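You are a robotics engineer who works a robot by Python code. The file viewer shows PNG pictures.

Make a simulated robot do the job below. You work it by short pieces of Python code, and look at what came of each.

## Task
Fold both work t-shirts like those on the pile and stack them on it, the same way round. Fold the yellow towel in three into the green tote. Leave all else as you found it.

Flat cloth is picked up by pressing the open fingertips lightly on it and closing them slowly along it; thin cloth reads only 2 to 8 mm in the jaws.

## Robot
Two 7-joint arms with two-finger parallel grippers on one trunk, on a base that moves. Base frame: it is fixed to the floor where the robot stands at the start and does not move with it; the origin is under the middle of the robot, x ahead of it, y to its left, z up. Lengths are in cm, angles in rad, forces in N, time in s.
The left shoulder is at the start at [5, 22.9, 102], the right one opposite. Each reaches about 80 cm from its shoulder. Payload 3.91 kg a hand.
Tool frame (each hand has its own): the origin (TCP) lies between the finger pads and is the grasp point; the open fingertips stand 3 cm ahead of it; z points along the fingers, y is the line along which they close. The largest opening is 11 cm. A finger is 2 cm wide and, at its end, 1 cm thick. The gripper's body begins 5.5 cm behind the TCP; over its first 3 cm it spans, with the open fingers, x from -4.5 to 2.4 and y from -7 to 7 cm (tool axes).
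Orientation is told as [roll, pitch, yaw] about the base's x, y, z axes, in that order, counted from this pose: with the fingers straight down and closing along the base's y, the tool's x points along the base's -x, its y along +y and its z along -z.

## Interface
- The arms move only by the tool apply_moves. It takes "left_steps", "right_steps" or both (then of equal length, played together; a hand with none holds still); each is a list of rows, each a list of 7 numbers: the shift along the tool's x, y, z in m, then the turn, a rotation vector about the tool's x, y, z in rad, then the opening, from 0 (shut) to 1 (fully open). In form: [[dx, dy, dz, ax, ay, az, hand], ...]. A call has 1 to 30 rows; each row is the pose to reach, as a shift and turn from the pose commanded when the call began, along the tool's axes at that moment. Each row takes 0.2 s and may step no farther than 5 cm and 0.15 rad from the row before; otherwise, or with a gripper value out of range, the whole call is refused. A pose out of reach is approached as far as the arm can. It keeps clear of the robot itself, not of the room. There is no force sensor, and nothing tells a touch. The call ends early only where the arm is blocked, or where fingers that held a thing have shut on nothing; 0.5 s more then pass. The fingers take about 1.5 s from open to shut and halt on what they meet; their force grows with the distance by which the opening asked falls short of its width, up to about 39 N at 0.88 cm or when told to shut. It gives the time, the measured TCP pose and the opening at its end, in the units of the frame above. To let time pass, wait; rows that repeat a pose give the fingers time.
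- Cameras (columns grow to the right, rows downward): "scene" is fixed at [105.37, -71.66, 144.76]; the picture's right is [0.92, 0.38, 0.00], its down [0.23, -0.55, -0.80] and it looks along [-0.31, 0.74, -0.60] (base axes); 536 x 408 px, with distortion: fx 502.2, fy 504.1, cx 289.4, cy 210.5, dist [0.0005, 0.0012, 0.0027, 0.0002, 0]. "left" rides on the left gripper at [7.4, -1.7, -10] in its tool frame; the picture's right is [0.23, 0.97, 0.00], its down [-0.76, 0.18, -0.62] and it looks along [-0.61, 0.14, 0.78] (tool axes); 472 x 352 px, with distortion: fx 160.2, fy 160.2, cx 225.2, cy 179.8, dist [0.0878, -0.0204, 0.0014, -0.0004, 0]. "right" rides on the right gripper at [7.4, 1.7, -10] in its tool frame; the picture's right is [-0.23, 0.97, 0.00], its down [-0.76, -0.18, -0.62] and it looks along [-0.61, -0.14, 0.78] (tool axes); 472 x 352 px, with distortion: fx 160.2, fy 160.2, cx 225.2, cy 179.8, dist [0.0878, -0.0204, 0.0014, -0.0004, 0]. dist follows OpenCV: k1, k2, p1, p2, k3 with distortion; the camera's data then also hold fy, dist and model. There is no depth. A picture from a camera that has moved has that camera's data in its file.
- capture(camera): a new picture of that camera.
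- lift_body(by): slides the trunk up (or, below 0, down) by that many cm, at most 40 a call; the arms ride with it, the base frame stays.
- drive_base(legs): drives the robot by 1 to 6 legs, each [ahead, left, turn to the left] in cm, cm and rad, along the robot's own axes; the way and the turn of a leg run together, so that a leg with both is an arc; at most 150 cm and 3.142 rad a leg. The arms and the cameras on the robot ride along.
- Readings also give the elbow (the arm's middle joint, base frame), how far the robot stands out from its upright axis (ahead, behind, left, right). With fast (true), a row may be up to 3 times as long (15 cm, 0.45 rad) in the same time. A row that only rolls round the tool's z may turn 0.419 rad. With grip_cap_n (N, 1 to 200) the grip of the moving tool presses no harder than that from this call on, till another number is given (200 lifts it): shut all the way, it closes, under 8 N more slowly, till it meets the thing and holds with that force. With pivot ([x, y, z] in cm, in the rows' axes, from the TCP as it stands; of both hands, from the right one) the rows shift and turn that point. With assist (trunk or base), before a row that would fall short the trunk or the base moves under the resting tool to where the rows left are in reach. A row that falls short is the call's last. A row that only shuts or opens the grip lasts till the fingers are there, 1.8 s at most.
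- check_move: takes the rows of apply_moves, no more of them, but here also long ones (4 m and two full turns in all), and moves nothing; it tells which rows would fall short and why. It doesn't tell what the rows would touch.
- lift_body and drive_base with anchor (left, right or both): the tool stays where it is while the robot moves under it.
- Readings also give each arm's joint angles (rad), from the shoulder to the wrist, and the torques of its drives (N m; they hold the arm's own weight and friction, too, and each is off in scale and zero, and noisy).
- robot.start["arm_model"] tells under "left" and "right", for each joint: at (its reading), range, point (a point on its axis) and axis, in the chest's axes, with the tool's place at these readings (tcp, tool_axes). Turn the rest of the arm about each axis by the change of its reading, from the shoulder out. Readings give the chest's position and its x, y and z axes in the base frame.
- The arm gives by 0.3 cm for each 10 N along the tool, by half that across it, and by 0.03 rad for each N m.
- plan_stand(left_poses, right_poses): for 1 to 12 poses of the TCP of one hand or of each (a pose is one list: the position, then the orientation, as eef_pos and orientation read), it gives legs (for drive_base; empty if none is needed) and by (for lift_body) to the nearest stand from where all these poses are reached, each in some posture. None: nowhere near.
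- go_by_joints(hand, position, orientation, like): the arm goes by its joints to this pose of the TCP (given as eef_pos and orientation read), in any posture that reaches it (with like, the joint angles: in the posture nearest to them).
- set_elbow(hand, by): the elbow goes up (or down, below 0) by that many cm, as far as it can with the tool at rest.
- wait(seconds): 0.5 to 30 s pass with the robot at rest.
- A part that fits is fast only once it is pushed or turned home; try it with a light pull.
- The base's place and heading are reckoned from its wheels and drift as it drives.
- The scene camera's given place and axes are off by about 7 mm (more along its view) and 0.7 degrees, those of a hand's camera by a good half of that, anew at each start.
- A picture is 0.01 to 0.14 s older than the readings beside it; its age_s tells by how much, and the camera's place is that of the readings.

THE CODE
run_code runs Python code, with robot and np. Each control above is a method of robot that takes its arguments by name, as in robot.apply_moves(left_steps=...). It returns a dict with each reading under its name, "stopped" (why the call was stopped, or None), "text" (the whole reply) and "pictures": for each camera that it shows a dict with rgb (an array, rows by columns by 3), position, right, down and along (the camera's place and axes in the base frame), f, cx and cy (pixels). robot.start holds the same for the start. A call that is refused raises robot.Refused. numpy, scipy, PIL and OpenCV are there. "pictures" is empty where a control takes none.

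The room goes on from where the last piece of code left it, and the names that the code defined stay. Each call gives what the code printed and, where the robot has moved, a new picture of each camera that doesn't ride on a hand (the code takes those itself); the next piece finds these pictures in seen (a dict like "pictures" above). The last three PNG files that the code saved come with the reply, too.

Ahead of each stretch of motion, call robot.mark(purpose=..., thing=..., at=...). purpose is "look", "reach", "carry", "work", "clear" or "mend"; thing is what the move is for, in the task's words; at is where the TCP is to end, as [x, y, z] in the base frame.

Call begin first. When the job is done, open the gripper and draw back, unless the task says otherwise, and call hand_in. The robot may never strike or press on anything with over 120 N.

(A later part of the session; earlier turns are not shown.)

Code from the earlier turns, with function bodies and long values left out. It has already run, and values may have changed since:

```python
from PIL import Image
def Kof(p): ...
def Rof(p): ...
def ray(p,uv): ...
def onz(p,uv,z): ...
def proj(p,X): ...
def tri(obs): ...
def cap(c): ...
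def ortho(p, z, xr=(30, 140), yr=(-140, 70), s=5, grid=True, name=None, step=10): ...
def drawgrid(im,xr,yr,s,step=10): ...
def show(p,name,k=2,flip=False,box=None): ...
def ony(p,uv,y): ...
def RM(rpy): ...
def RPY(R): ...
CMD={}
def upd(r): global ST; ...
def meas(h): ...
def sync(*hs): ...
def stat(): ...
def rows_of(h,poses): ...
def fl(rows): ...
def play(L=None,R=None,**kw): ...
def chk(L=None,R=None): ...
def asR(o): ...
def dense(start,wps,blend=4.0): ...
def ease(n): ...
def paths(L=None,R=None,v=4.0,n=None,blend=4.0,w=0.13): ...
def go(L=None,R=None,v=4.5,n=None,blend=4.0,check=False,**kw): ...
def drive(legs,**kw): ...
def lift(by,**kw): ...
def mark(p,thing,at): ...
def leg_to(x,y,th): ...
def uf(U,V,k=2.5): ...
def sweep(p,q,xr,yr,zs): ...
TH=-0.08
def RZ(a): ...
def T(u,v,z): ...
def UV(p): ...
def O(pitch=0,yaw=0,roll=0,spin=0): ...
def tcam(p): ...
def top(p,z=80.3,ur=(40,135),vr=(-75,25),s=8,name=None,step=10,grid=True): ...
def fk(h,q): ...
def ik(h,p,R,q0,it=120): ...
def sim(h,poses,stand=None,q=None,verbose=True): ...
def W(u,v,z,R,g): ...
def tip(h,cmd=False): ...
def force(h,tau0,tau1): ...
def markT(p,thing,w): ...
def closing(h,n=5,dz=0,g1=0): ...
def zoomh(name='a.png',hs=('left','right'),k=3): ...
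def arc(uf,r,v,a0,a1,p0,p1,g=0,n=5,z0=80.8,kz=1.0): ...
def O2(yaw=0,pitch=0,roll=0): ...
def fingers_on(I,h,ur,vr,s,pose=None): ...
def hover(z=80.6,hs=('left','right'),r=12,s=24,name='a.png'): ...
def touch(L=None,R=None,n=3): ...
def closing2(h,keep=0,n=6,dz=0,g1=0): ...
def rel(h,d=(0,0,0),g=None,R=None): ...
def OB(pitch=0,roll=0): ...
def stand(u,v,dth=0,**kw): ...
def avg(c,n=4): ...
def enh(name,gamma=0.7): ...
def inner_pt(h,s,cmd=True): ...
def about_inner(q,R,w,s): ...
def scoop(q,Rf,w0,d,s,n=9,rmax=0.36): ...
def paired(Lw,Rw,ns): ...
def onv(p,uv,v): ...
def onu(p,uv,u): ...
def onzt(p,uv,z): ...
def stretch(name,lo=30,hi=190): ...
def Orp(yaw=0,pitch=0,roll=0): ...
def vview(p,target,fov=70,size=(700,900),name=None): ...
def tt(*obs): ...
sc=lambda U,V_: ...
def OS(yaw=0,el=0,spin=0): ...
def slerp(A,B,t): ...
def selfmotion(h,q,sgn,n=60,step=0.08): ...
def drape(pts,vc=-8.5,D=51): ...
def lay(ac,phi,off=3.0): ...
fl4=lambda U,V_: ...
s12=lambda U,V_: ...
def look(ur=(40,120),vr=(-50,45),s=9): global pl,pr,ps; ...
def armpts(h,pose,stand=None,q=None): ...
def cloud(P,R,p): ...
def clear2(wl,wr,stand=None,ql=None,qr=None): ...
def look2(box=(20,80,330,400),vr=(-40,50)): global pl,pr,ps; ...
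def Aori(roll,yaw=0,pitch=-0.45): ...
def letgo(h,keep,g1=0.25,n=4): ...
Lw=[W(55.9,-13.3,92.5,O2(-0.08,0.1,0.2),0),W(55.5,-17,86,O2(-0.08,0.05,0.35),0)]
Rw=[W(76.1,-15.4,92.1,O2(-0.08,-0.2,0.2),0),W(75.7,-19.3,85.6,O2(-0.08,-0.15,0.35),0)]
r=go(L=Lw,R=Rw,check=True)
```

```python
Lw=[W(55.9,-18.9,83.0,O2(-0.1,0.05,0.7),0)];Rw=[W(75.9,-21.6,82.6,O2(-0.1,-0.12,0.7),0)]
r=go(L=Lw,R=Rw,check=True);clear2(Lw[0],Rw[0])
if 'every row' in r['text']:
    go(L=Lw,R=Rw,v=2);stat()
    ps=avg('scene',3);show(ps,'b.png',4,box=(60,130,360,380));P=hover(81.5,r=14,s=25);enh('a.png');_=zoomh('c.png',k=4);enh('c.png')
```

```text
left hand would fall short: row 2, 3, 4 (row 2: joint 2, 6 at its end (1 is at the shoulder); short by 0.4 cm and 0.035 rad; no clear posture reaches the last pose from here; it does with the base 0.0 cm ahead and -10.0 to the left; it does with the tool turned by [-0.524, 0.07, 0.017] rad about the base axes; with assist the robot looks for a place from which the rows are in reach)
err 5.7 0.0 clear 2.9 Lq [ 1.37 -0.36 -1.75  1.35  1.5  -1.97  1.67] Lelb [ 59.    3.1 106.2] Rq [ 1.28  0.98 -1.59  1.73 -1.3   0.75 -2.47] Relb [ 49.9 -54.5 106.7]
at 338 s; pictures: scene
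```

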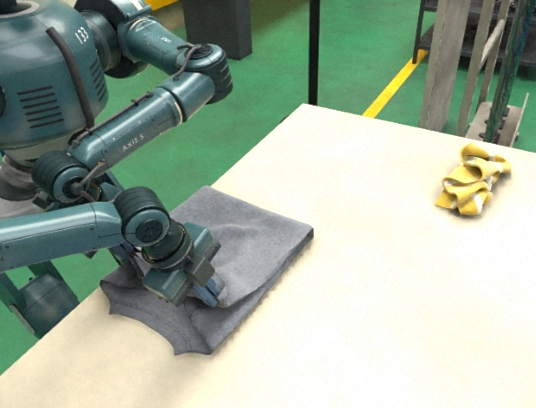

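```python
stand(26.5,-20.5,anchor='both')
r=go(L=Lw,R=Rw,check=True);clear2(Lw[0],Rw[0])
if 'every row' in r['text']:
    go(L=Lw,R=Rw,v=2);stat()
    ps=avg('scene',3);show(ps,'b.png',4,box=(60,130,360,380));P=hover(81.5,r=14,s=25);enh('a.png');_=zoomh('c.png',k=4);enh('c.png')
```

```text
every row is in reach
err 0.0 0.0 clear 2.5 Lq [ 1.56 -0.21 -1.96  1.64  1.71 -1.86  1.77] Lelb [ 61.5  -5.9 111.2] Rq [ 1.31  0.64 -1.63  1.7  -1.61  0.7  -2.02] Relb [ 56.5 -60.5 105.2]
left [54.03, -25.16, 85.3] [0.702, 0.035, -0.147] w 0.32 elb [60.6, -11.3, 112.52] q [1.618, -0.225, -1.998, 1.642, 1.761, -1.813, 1.759]
right [73.19, -29.36, 84.85] [0.703, -0.096, -0.257] w 0.32 elb [51.5, -64.81, 105.0] q [1.304, 0.642, -1.62, 1.709, -1.621, 0.705, -2.011]
t 342.8 base [24.83, -22.92, -0.078] chest [24.72, -22.6, 111.94] stopped None
at 344 s; pictures: scene, b.png, a.png, c.png
```

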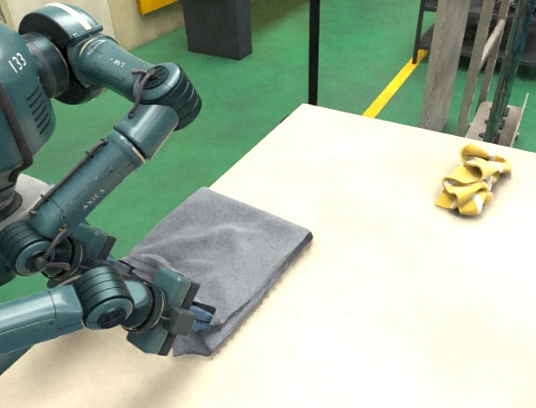

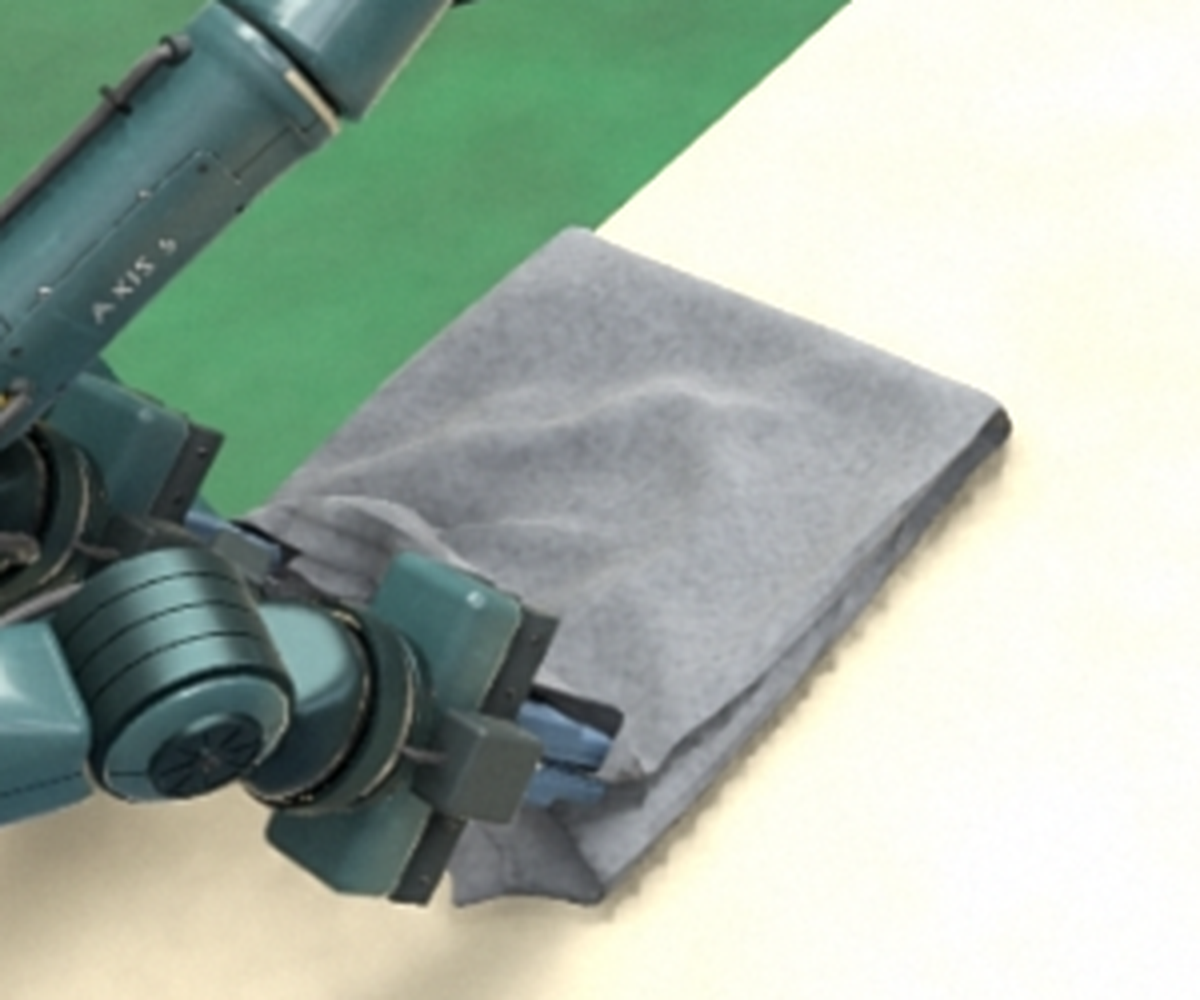

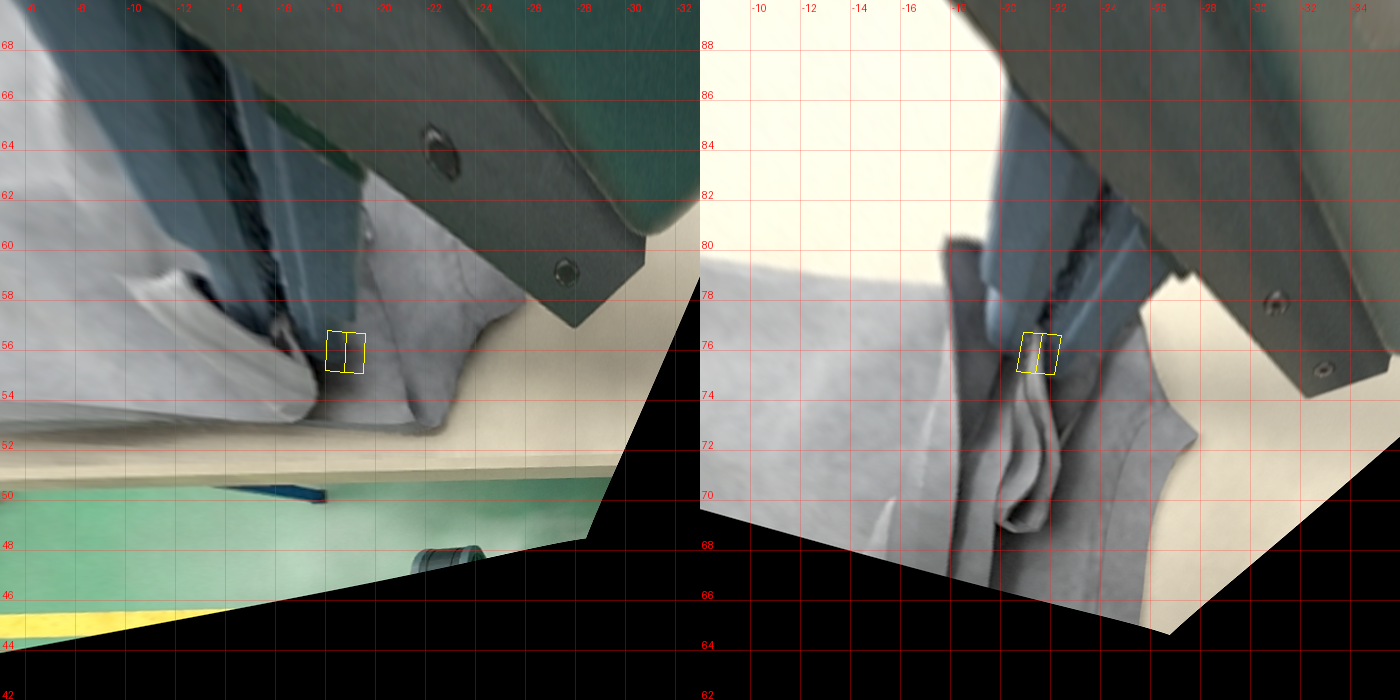

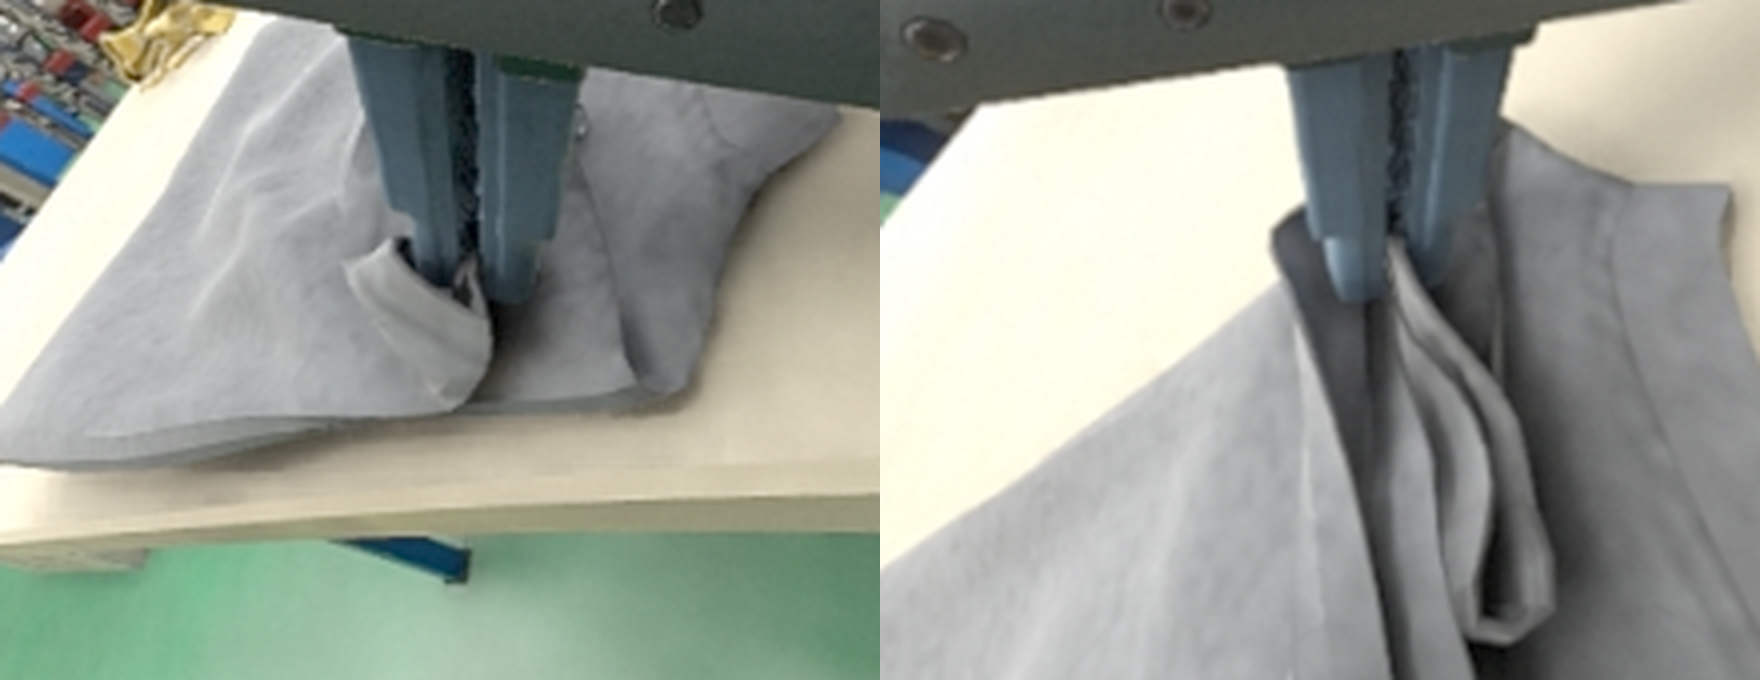

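```python
Lw=[W(55.9,-18.8,83.2,O2(-0.1,0.05,0.7),0.13),W(55.7,-22.5,84,O2(-0.1,0.05,0.6),0.15),W(55.7,-24.5,87,O2(-0.1,0.05,0.2),0.5)]
Rw=[W(75.9,-21.5,82.8,O2(-0.1,-0.12,0.7),0.13),W(75.6,-25.2,83.6,O2(-0.1,-0.12,0.6),0.15),W(75.6,-27,86.6,O2(-0.1,-0.15,0.2),0.5)]
PP=paired(Lw,Rw,[3,3,4]);r=chk(**PP)
markT('clear','grey t-shirt: hem',Rw[-1])
if 'every row' in r['text']:
    play(**PP);stat()
    ps=avg('scene',3);show(ps,'b.png',4,box=(60,130,360,380));P=hover(81.5,r=14,s=25);enh('a.png');_=zoomh('c.png',k=4);enh('c.png')
```

```text
every row is in reach
left [53.6, -29.46, 89.95] [0.201, 0.052, -0.169] w 5.53 elb [62.19, -5.0, 114.1] q [1.644, -0.009, -1.744, 1.841, 1.682, -1.571, 1.74]
right [72.71, -33.51, 89.48] [0.201, -0.149, -0.211] w 5.53 elb [54.2, -62.29, 112.3] q [1.587, 0.539, -1.724, 1.731, -1.679, 1.196, -1.81]
t 358.4 base [24.83, -22.92, -0.078] chest [24.76, -22.64, 112.13] stopped None
at 358 s; pictures: scene, b.png, a.png, c.png
```

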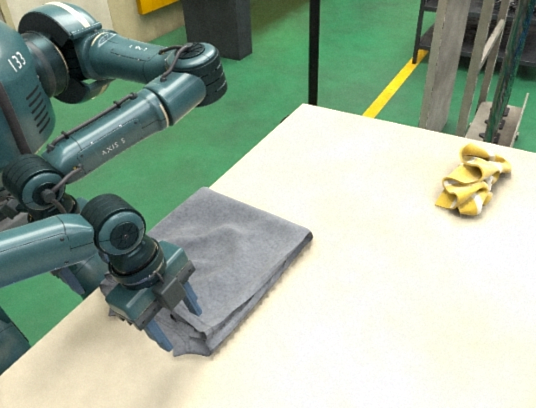

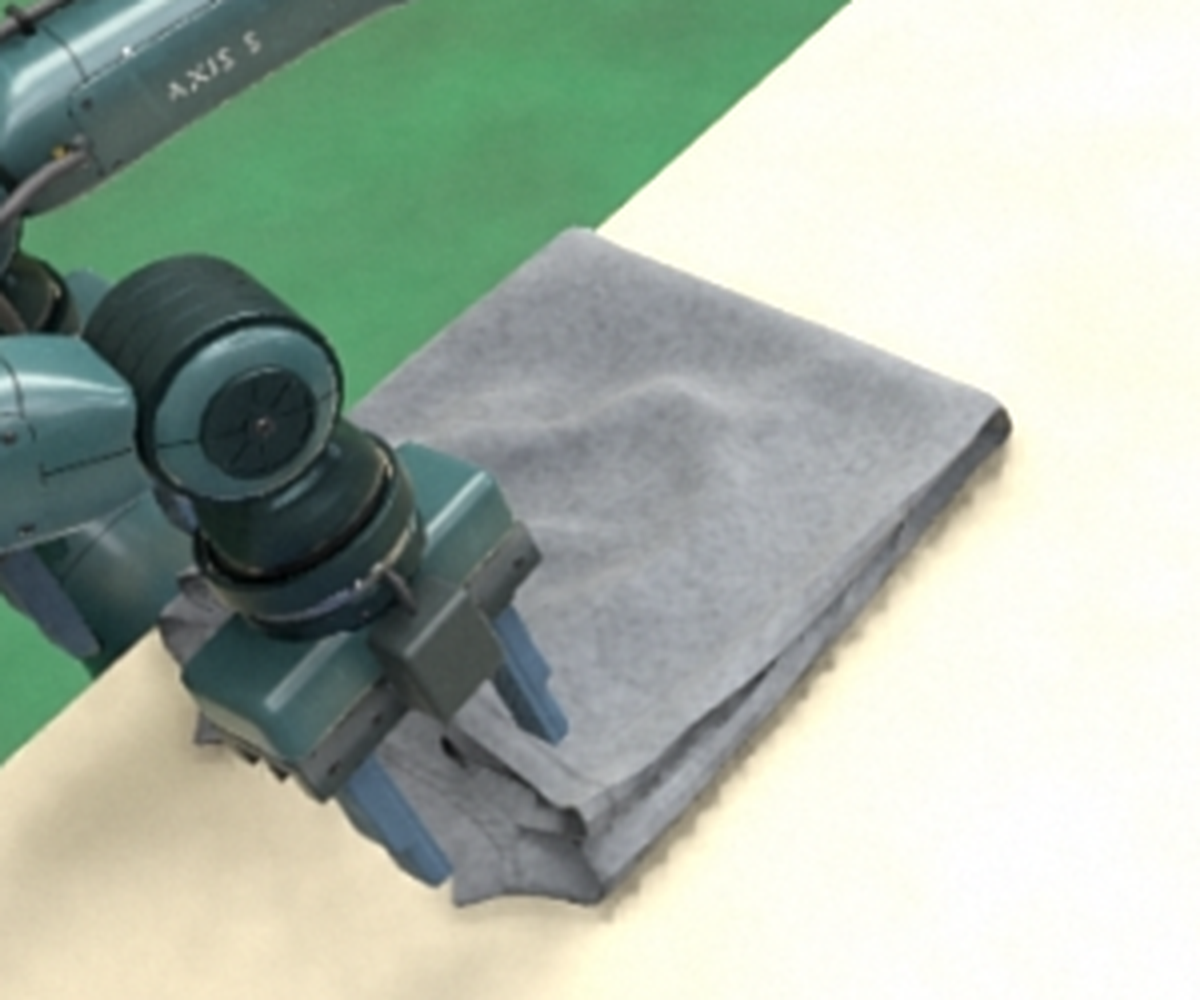

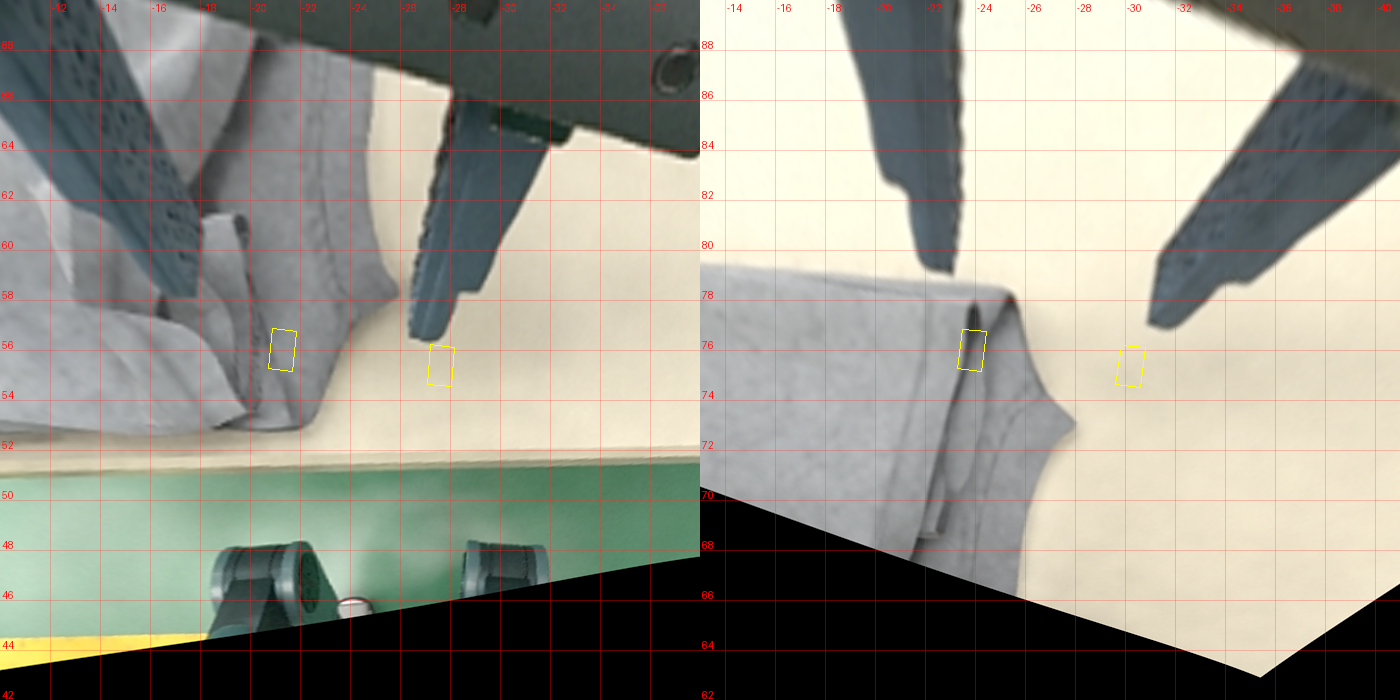

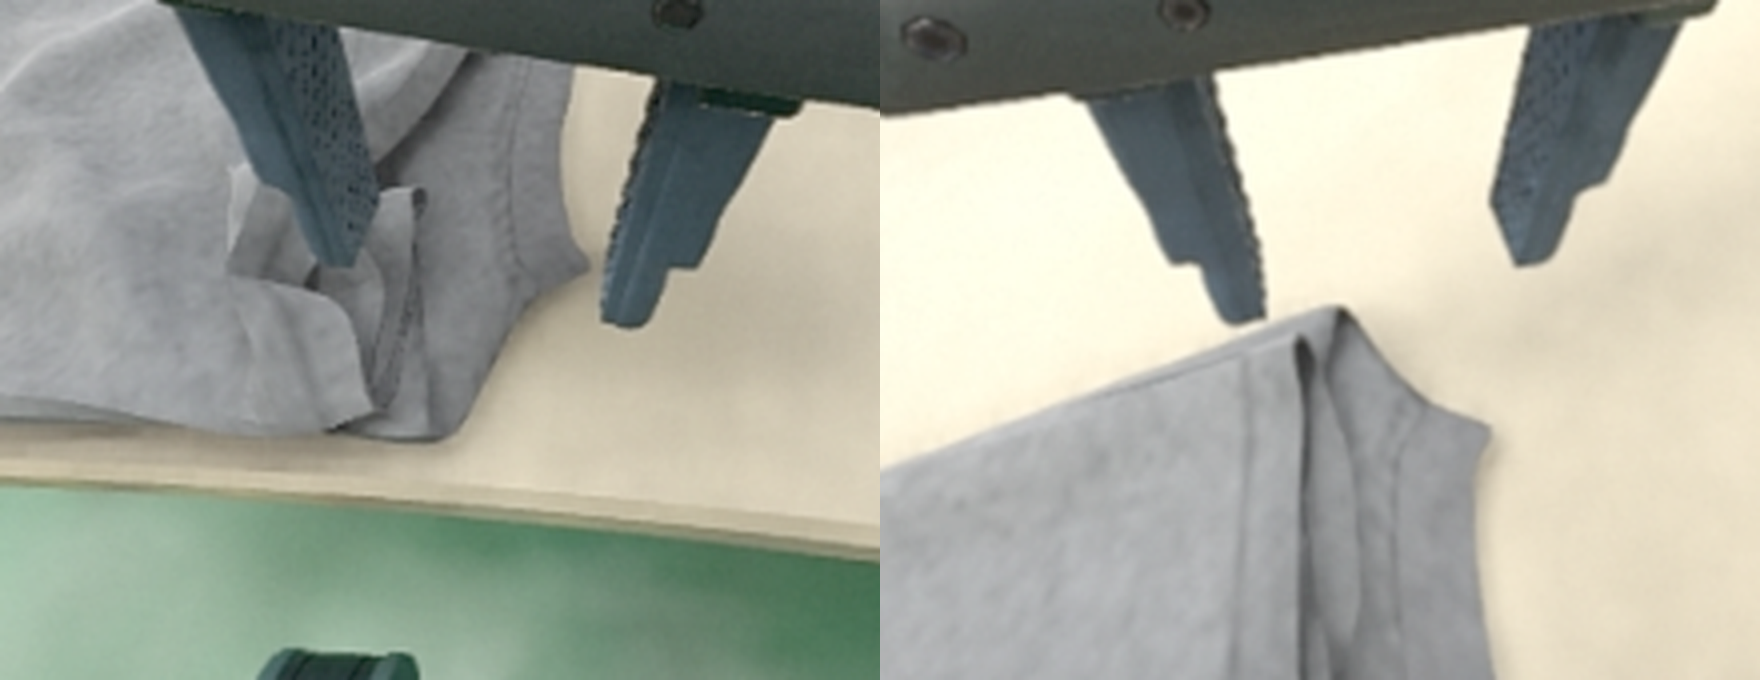

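```python
RB=O2(-0.1,0.05,-0.3)
Lw=[about_inner(T(59.5,-11,86.5),RB,5.5,1),about_inner(T(60,-11.3,82.8),RB,5.5,1),about_inner(T(60,-19.5,82.7),RB,5.5,1),about_inner(T(59,-20,84.5),O2(-0.1,0.05,-0.1),6,1),about_inner(T(56,-18,85.5),O2(-0.15,0.05,0.1),6.8,1)]
Rw=[about_inner(T(76,-20.8,84.5),O2(-0.15,-0.15,0.11),6.4,1)]
r=go(L=Lw,R=Rw,check=True)
markT('mend','grey t-shirt: turned-back hem',Lw[2])
if 'every row' in r['text']:
    go(L=Lw,R=Rw,v=2.2,blend=0.7);stat()
    ps=avg('scene',3);show(ps,'b.png',4,box=(60,130,360,380));P=hover(81.5,r=12,s=28);enh('a.png');_=zoomh('c.png',k=4);enh('c.png')
```

```text
every row is in reach
left [53.76, -25.97, 88.18] [0.103, 0.047, -0.225] w 6.84 elb [62.6, 0.19, 112.79] q [1.606, 0.159, -1.77, 2.004, 1.581, -1.477, 1.693]
right [72.9, -30.14, 87.03] [0.114, -0.143, -0.25] w 6.42 elb [56.5, -57.88, 111.49] q [1.564, 0.38, -1.763, 1.632, -1.721, 1.244, -1.695]
t 363.6 base [24.83, -22.92, -0.078] chest [24.75, -22.62, 112.13] stopped None
at 364 s; pictures: scene, b.png, a.png, c.png
```

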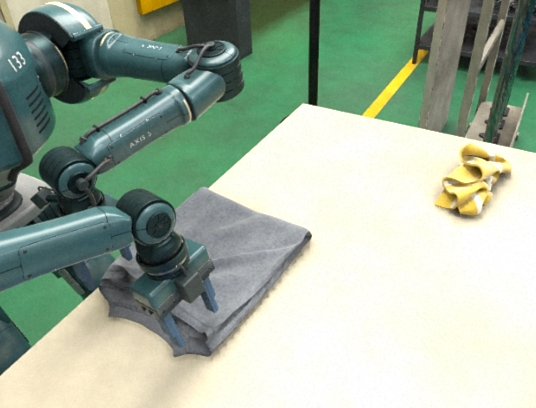

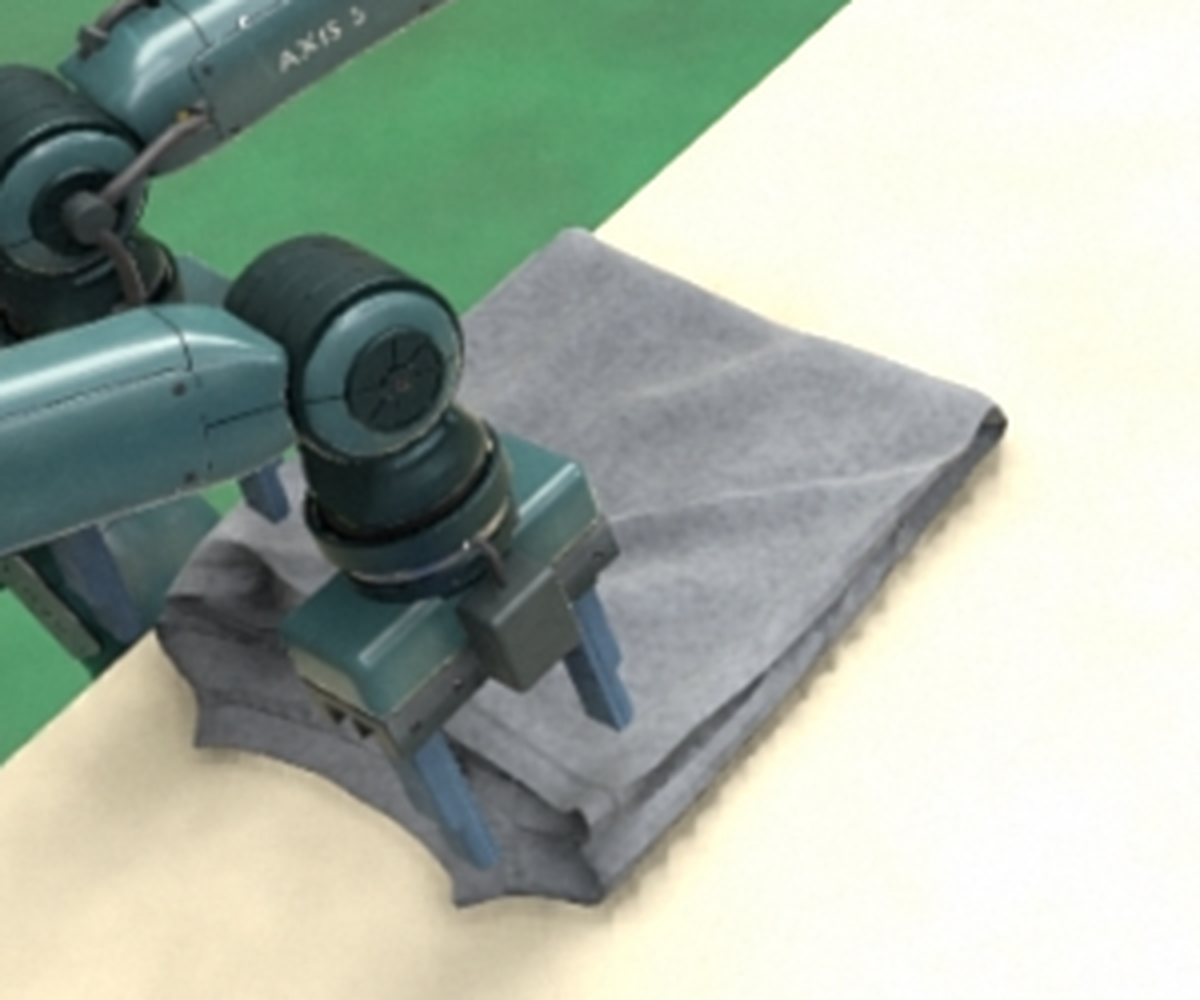

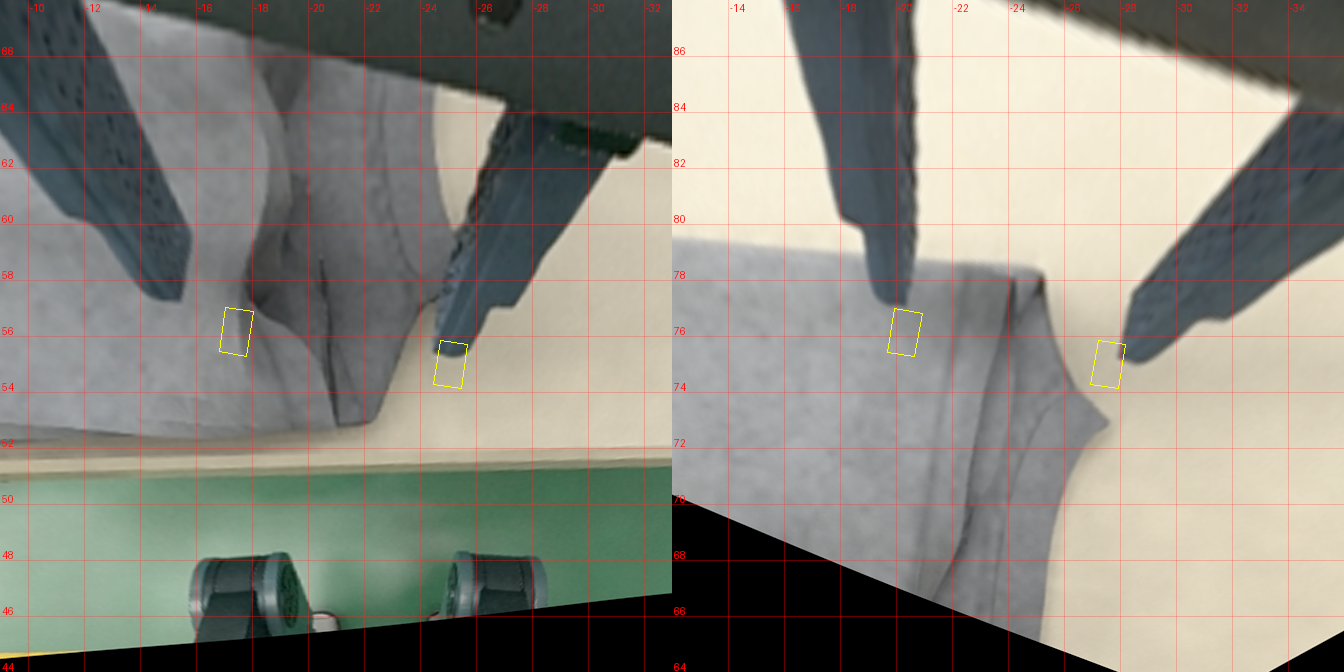

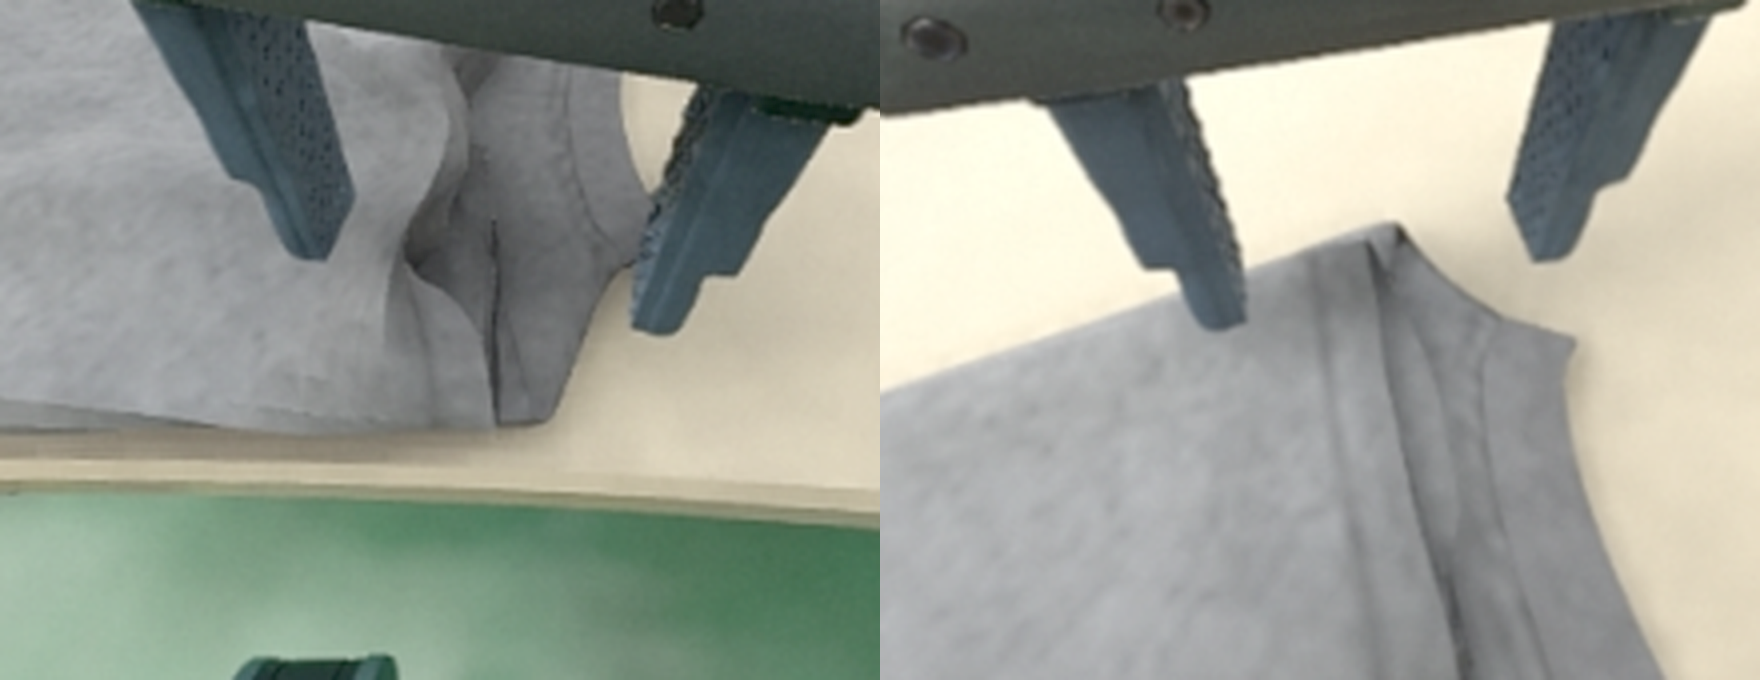

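```python
fL=lambda r:O2(-0.08,0.05,r);fR=lambda r:O2(-0.08,-0.15,r)
qL=T(55.7,-17.6,80.7);qR=T(76.1,-20.8,80.42);d=0.85
wl=about_inner(qL,fL(np.arcsin(d/8)),7,1);wr=about_inner(qR,fR(np.arcsin(d/7.4)),6.4,1)
up=lambda w,dz:(w[0]+np.array([0,0,dz]),w[1],w[2])
markT('reach','grey t-shirt: shoulder end of the packet',wr)
go([up(wl,1.6)],[up(wr,1.6)],v=2.5)
touch(wl,wr,n=3)
print({h:(inner_pt(h,1,False)@RZ(TH)).round(2) for h in CMD})
_=zoomh('c.png',k=4);enh('c.png')
```

```text
left cmd [ 55.42 -21.07  80.33] meas [ 55.46 -20.98  80.77] F [0.6 1.8 9.3]
right cmd [ 75.85 -23.97  80.05] meas [ 75.86 -23.91  80.59] F [-0.7 -3.4 10.4]
{'left': array([ 55.73, -17.6 ,  81.13]), 'right': array([ 76.11, -20.72,  80.94])}
at 365 s; pictures: scene, c.png
```

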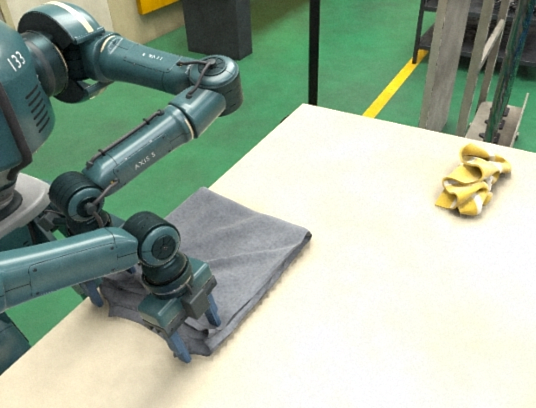

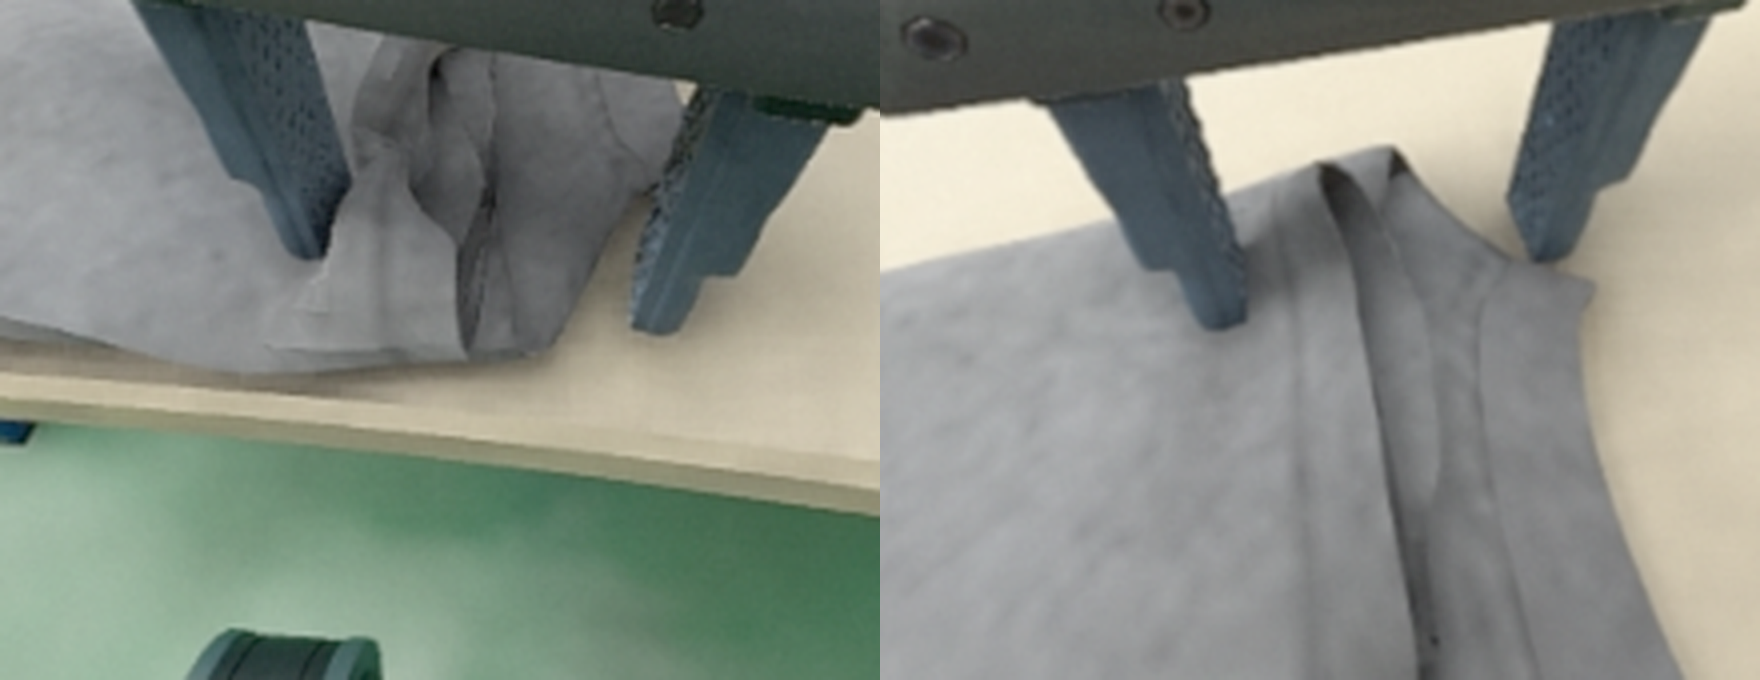

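```python
play(L=scoop(qL,fL,7,0.9,1,n=11),R=scoop(qR,fR,6.4,0.9,1,n=11))
stat();print({h:(inner_pt(h,1,False)@RZ(TH)).round(2) for h in CMD})
_=zoomh('c.png',k=4);enh('c.png');ps=avg('scene',3);show(ps,'b.png',4,box=(60,130,360,380))
```

```text
left [53.99, -23.53, 83.81] [0.363, 0.044, -0.145] w 0.86 elb [62.51, -3.12, 110.99] q [1.553, 0.049, -1.906, 1.894, 1.566, -1.602, 1.777]
right [73.49, -28.09, 83.56] [0.374, -0.143, -0.213] w 0.78 elb [55.19, -59.78, 107.51] q [1.419, 0.45, -1.723, 1.63, -1.777, 0.969, -1.81]
t 370.0 base [24.83, -22.92, -0.078] chest [24.62, -22.66, 112.16] stopped None
{'left': array([ 55.68, -17.67,  81.16]), 'right': array([ 76.07, -20.73,  80.94])}
at 370 s; pictures: scene, c.png, b.png
```

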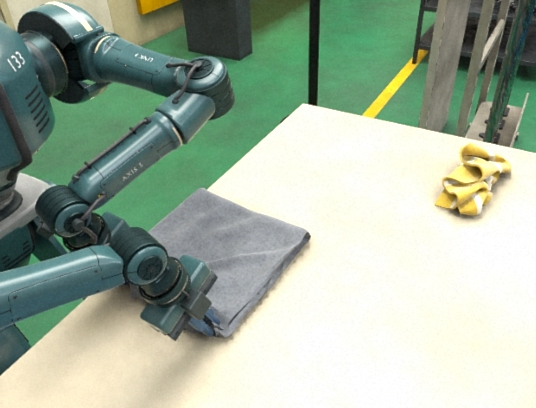

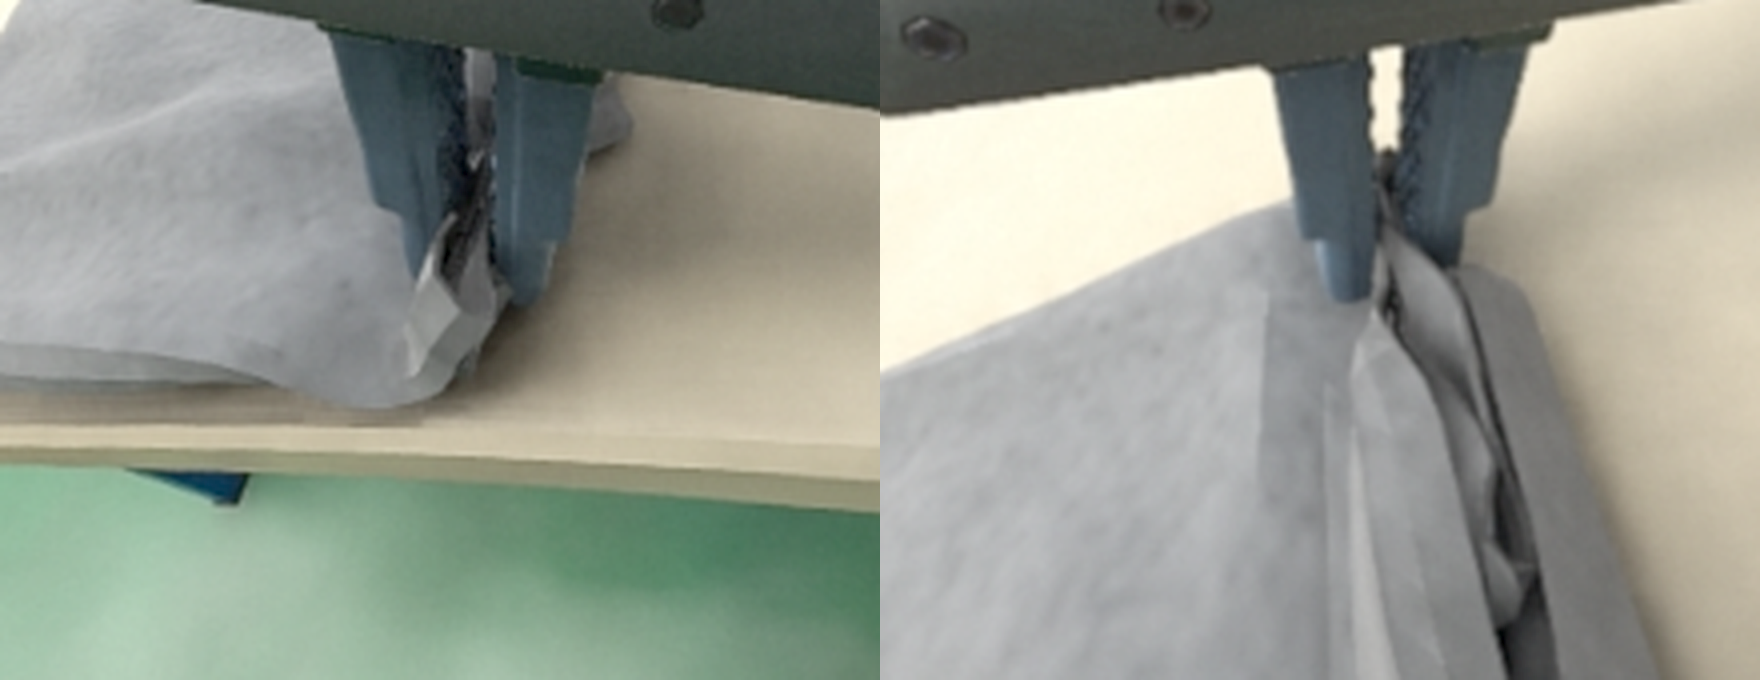

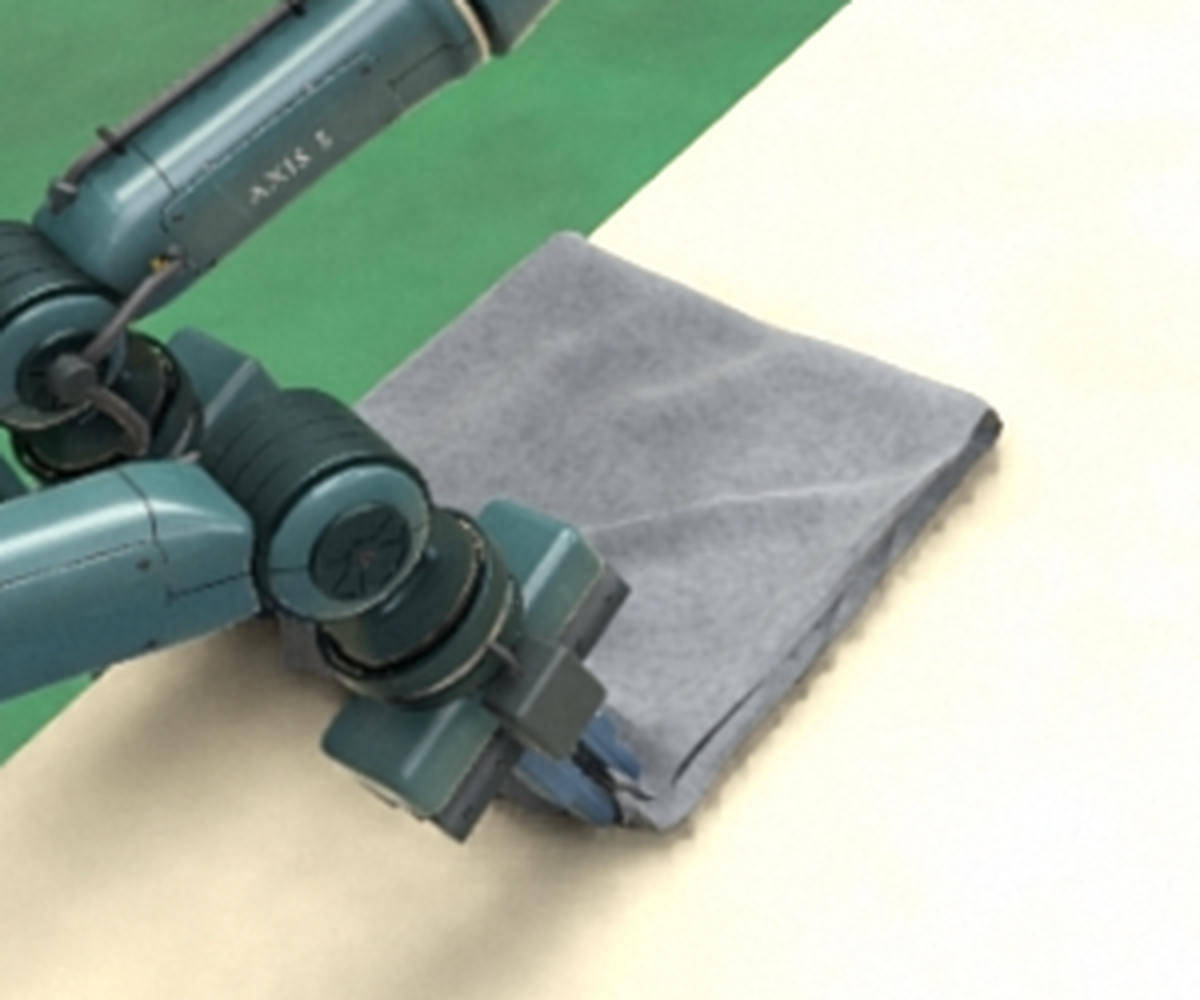

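```python
Lw=[W(55.7,-17.2,87.5,fL(0.3),0)];Rw=[W(76.1,-20.3,87.2,fR(0.3),0)]
r=go(Lw,Rw,check=True)
mark('carry','grey t-shirt: to the pile',T(58,-75,118))
if 'every row' in r['text']: go(Lw,Rw,v=2)
stat()
_=zoomh('c.png',k=4);enh('c.png');ps=avg('scene',3);show(ps,'b.png',4,box=(60,130,360,380));enh('b.png')
pl=avg('left',2);pr=avg('right',2)
Image.fromarray(np.hstack([pl['rgb'][::-1,::-1],pr['rgb'][::-1,::-1]])).resize((1888,704),Image.LANCZOS).save('a.png');enh('a.png')
```

```text
every row is in reach
left [54.19, -22.42, 90.34] [0.302, 0.047, -0.147] w 0.82 elb [62.51, 0.1, 114.89] q [1.67, 0.152, -1.778, 2.009, 1.684, -1.641, 1.766]
right [73.68, -27.06, 89.98] [0.3, -0.143, -0.206] w 0.72 elb [56.2, -58.61, 111.21] q [1.543, 0.403, -1.67, 1.641, -1.682, 1.14, -1.777]
t 372.0 base [24.83, -22.92, -0.078] chest [24.74, -22.6, 112.25] stopped None
at 372 s; pictures: scene, c.png, b.png, a.png
```

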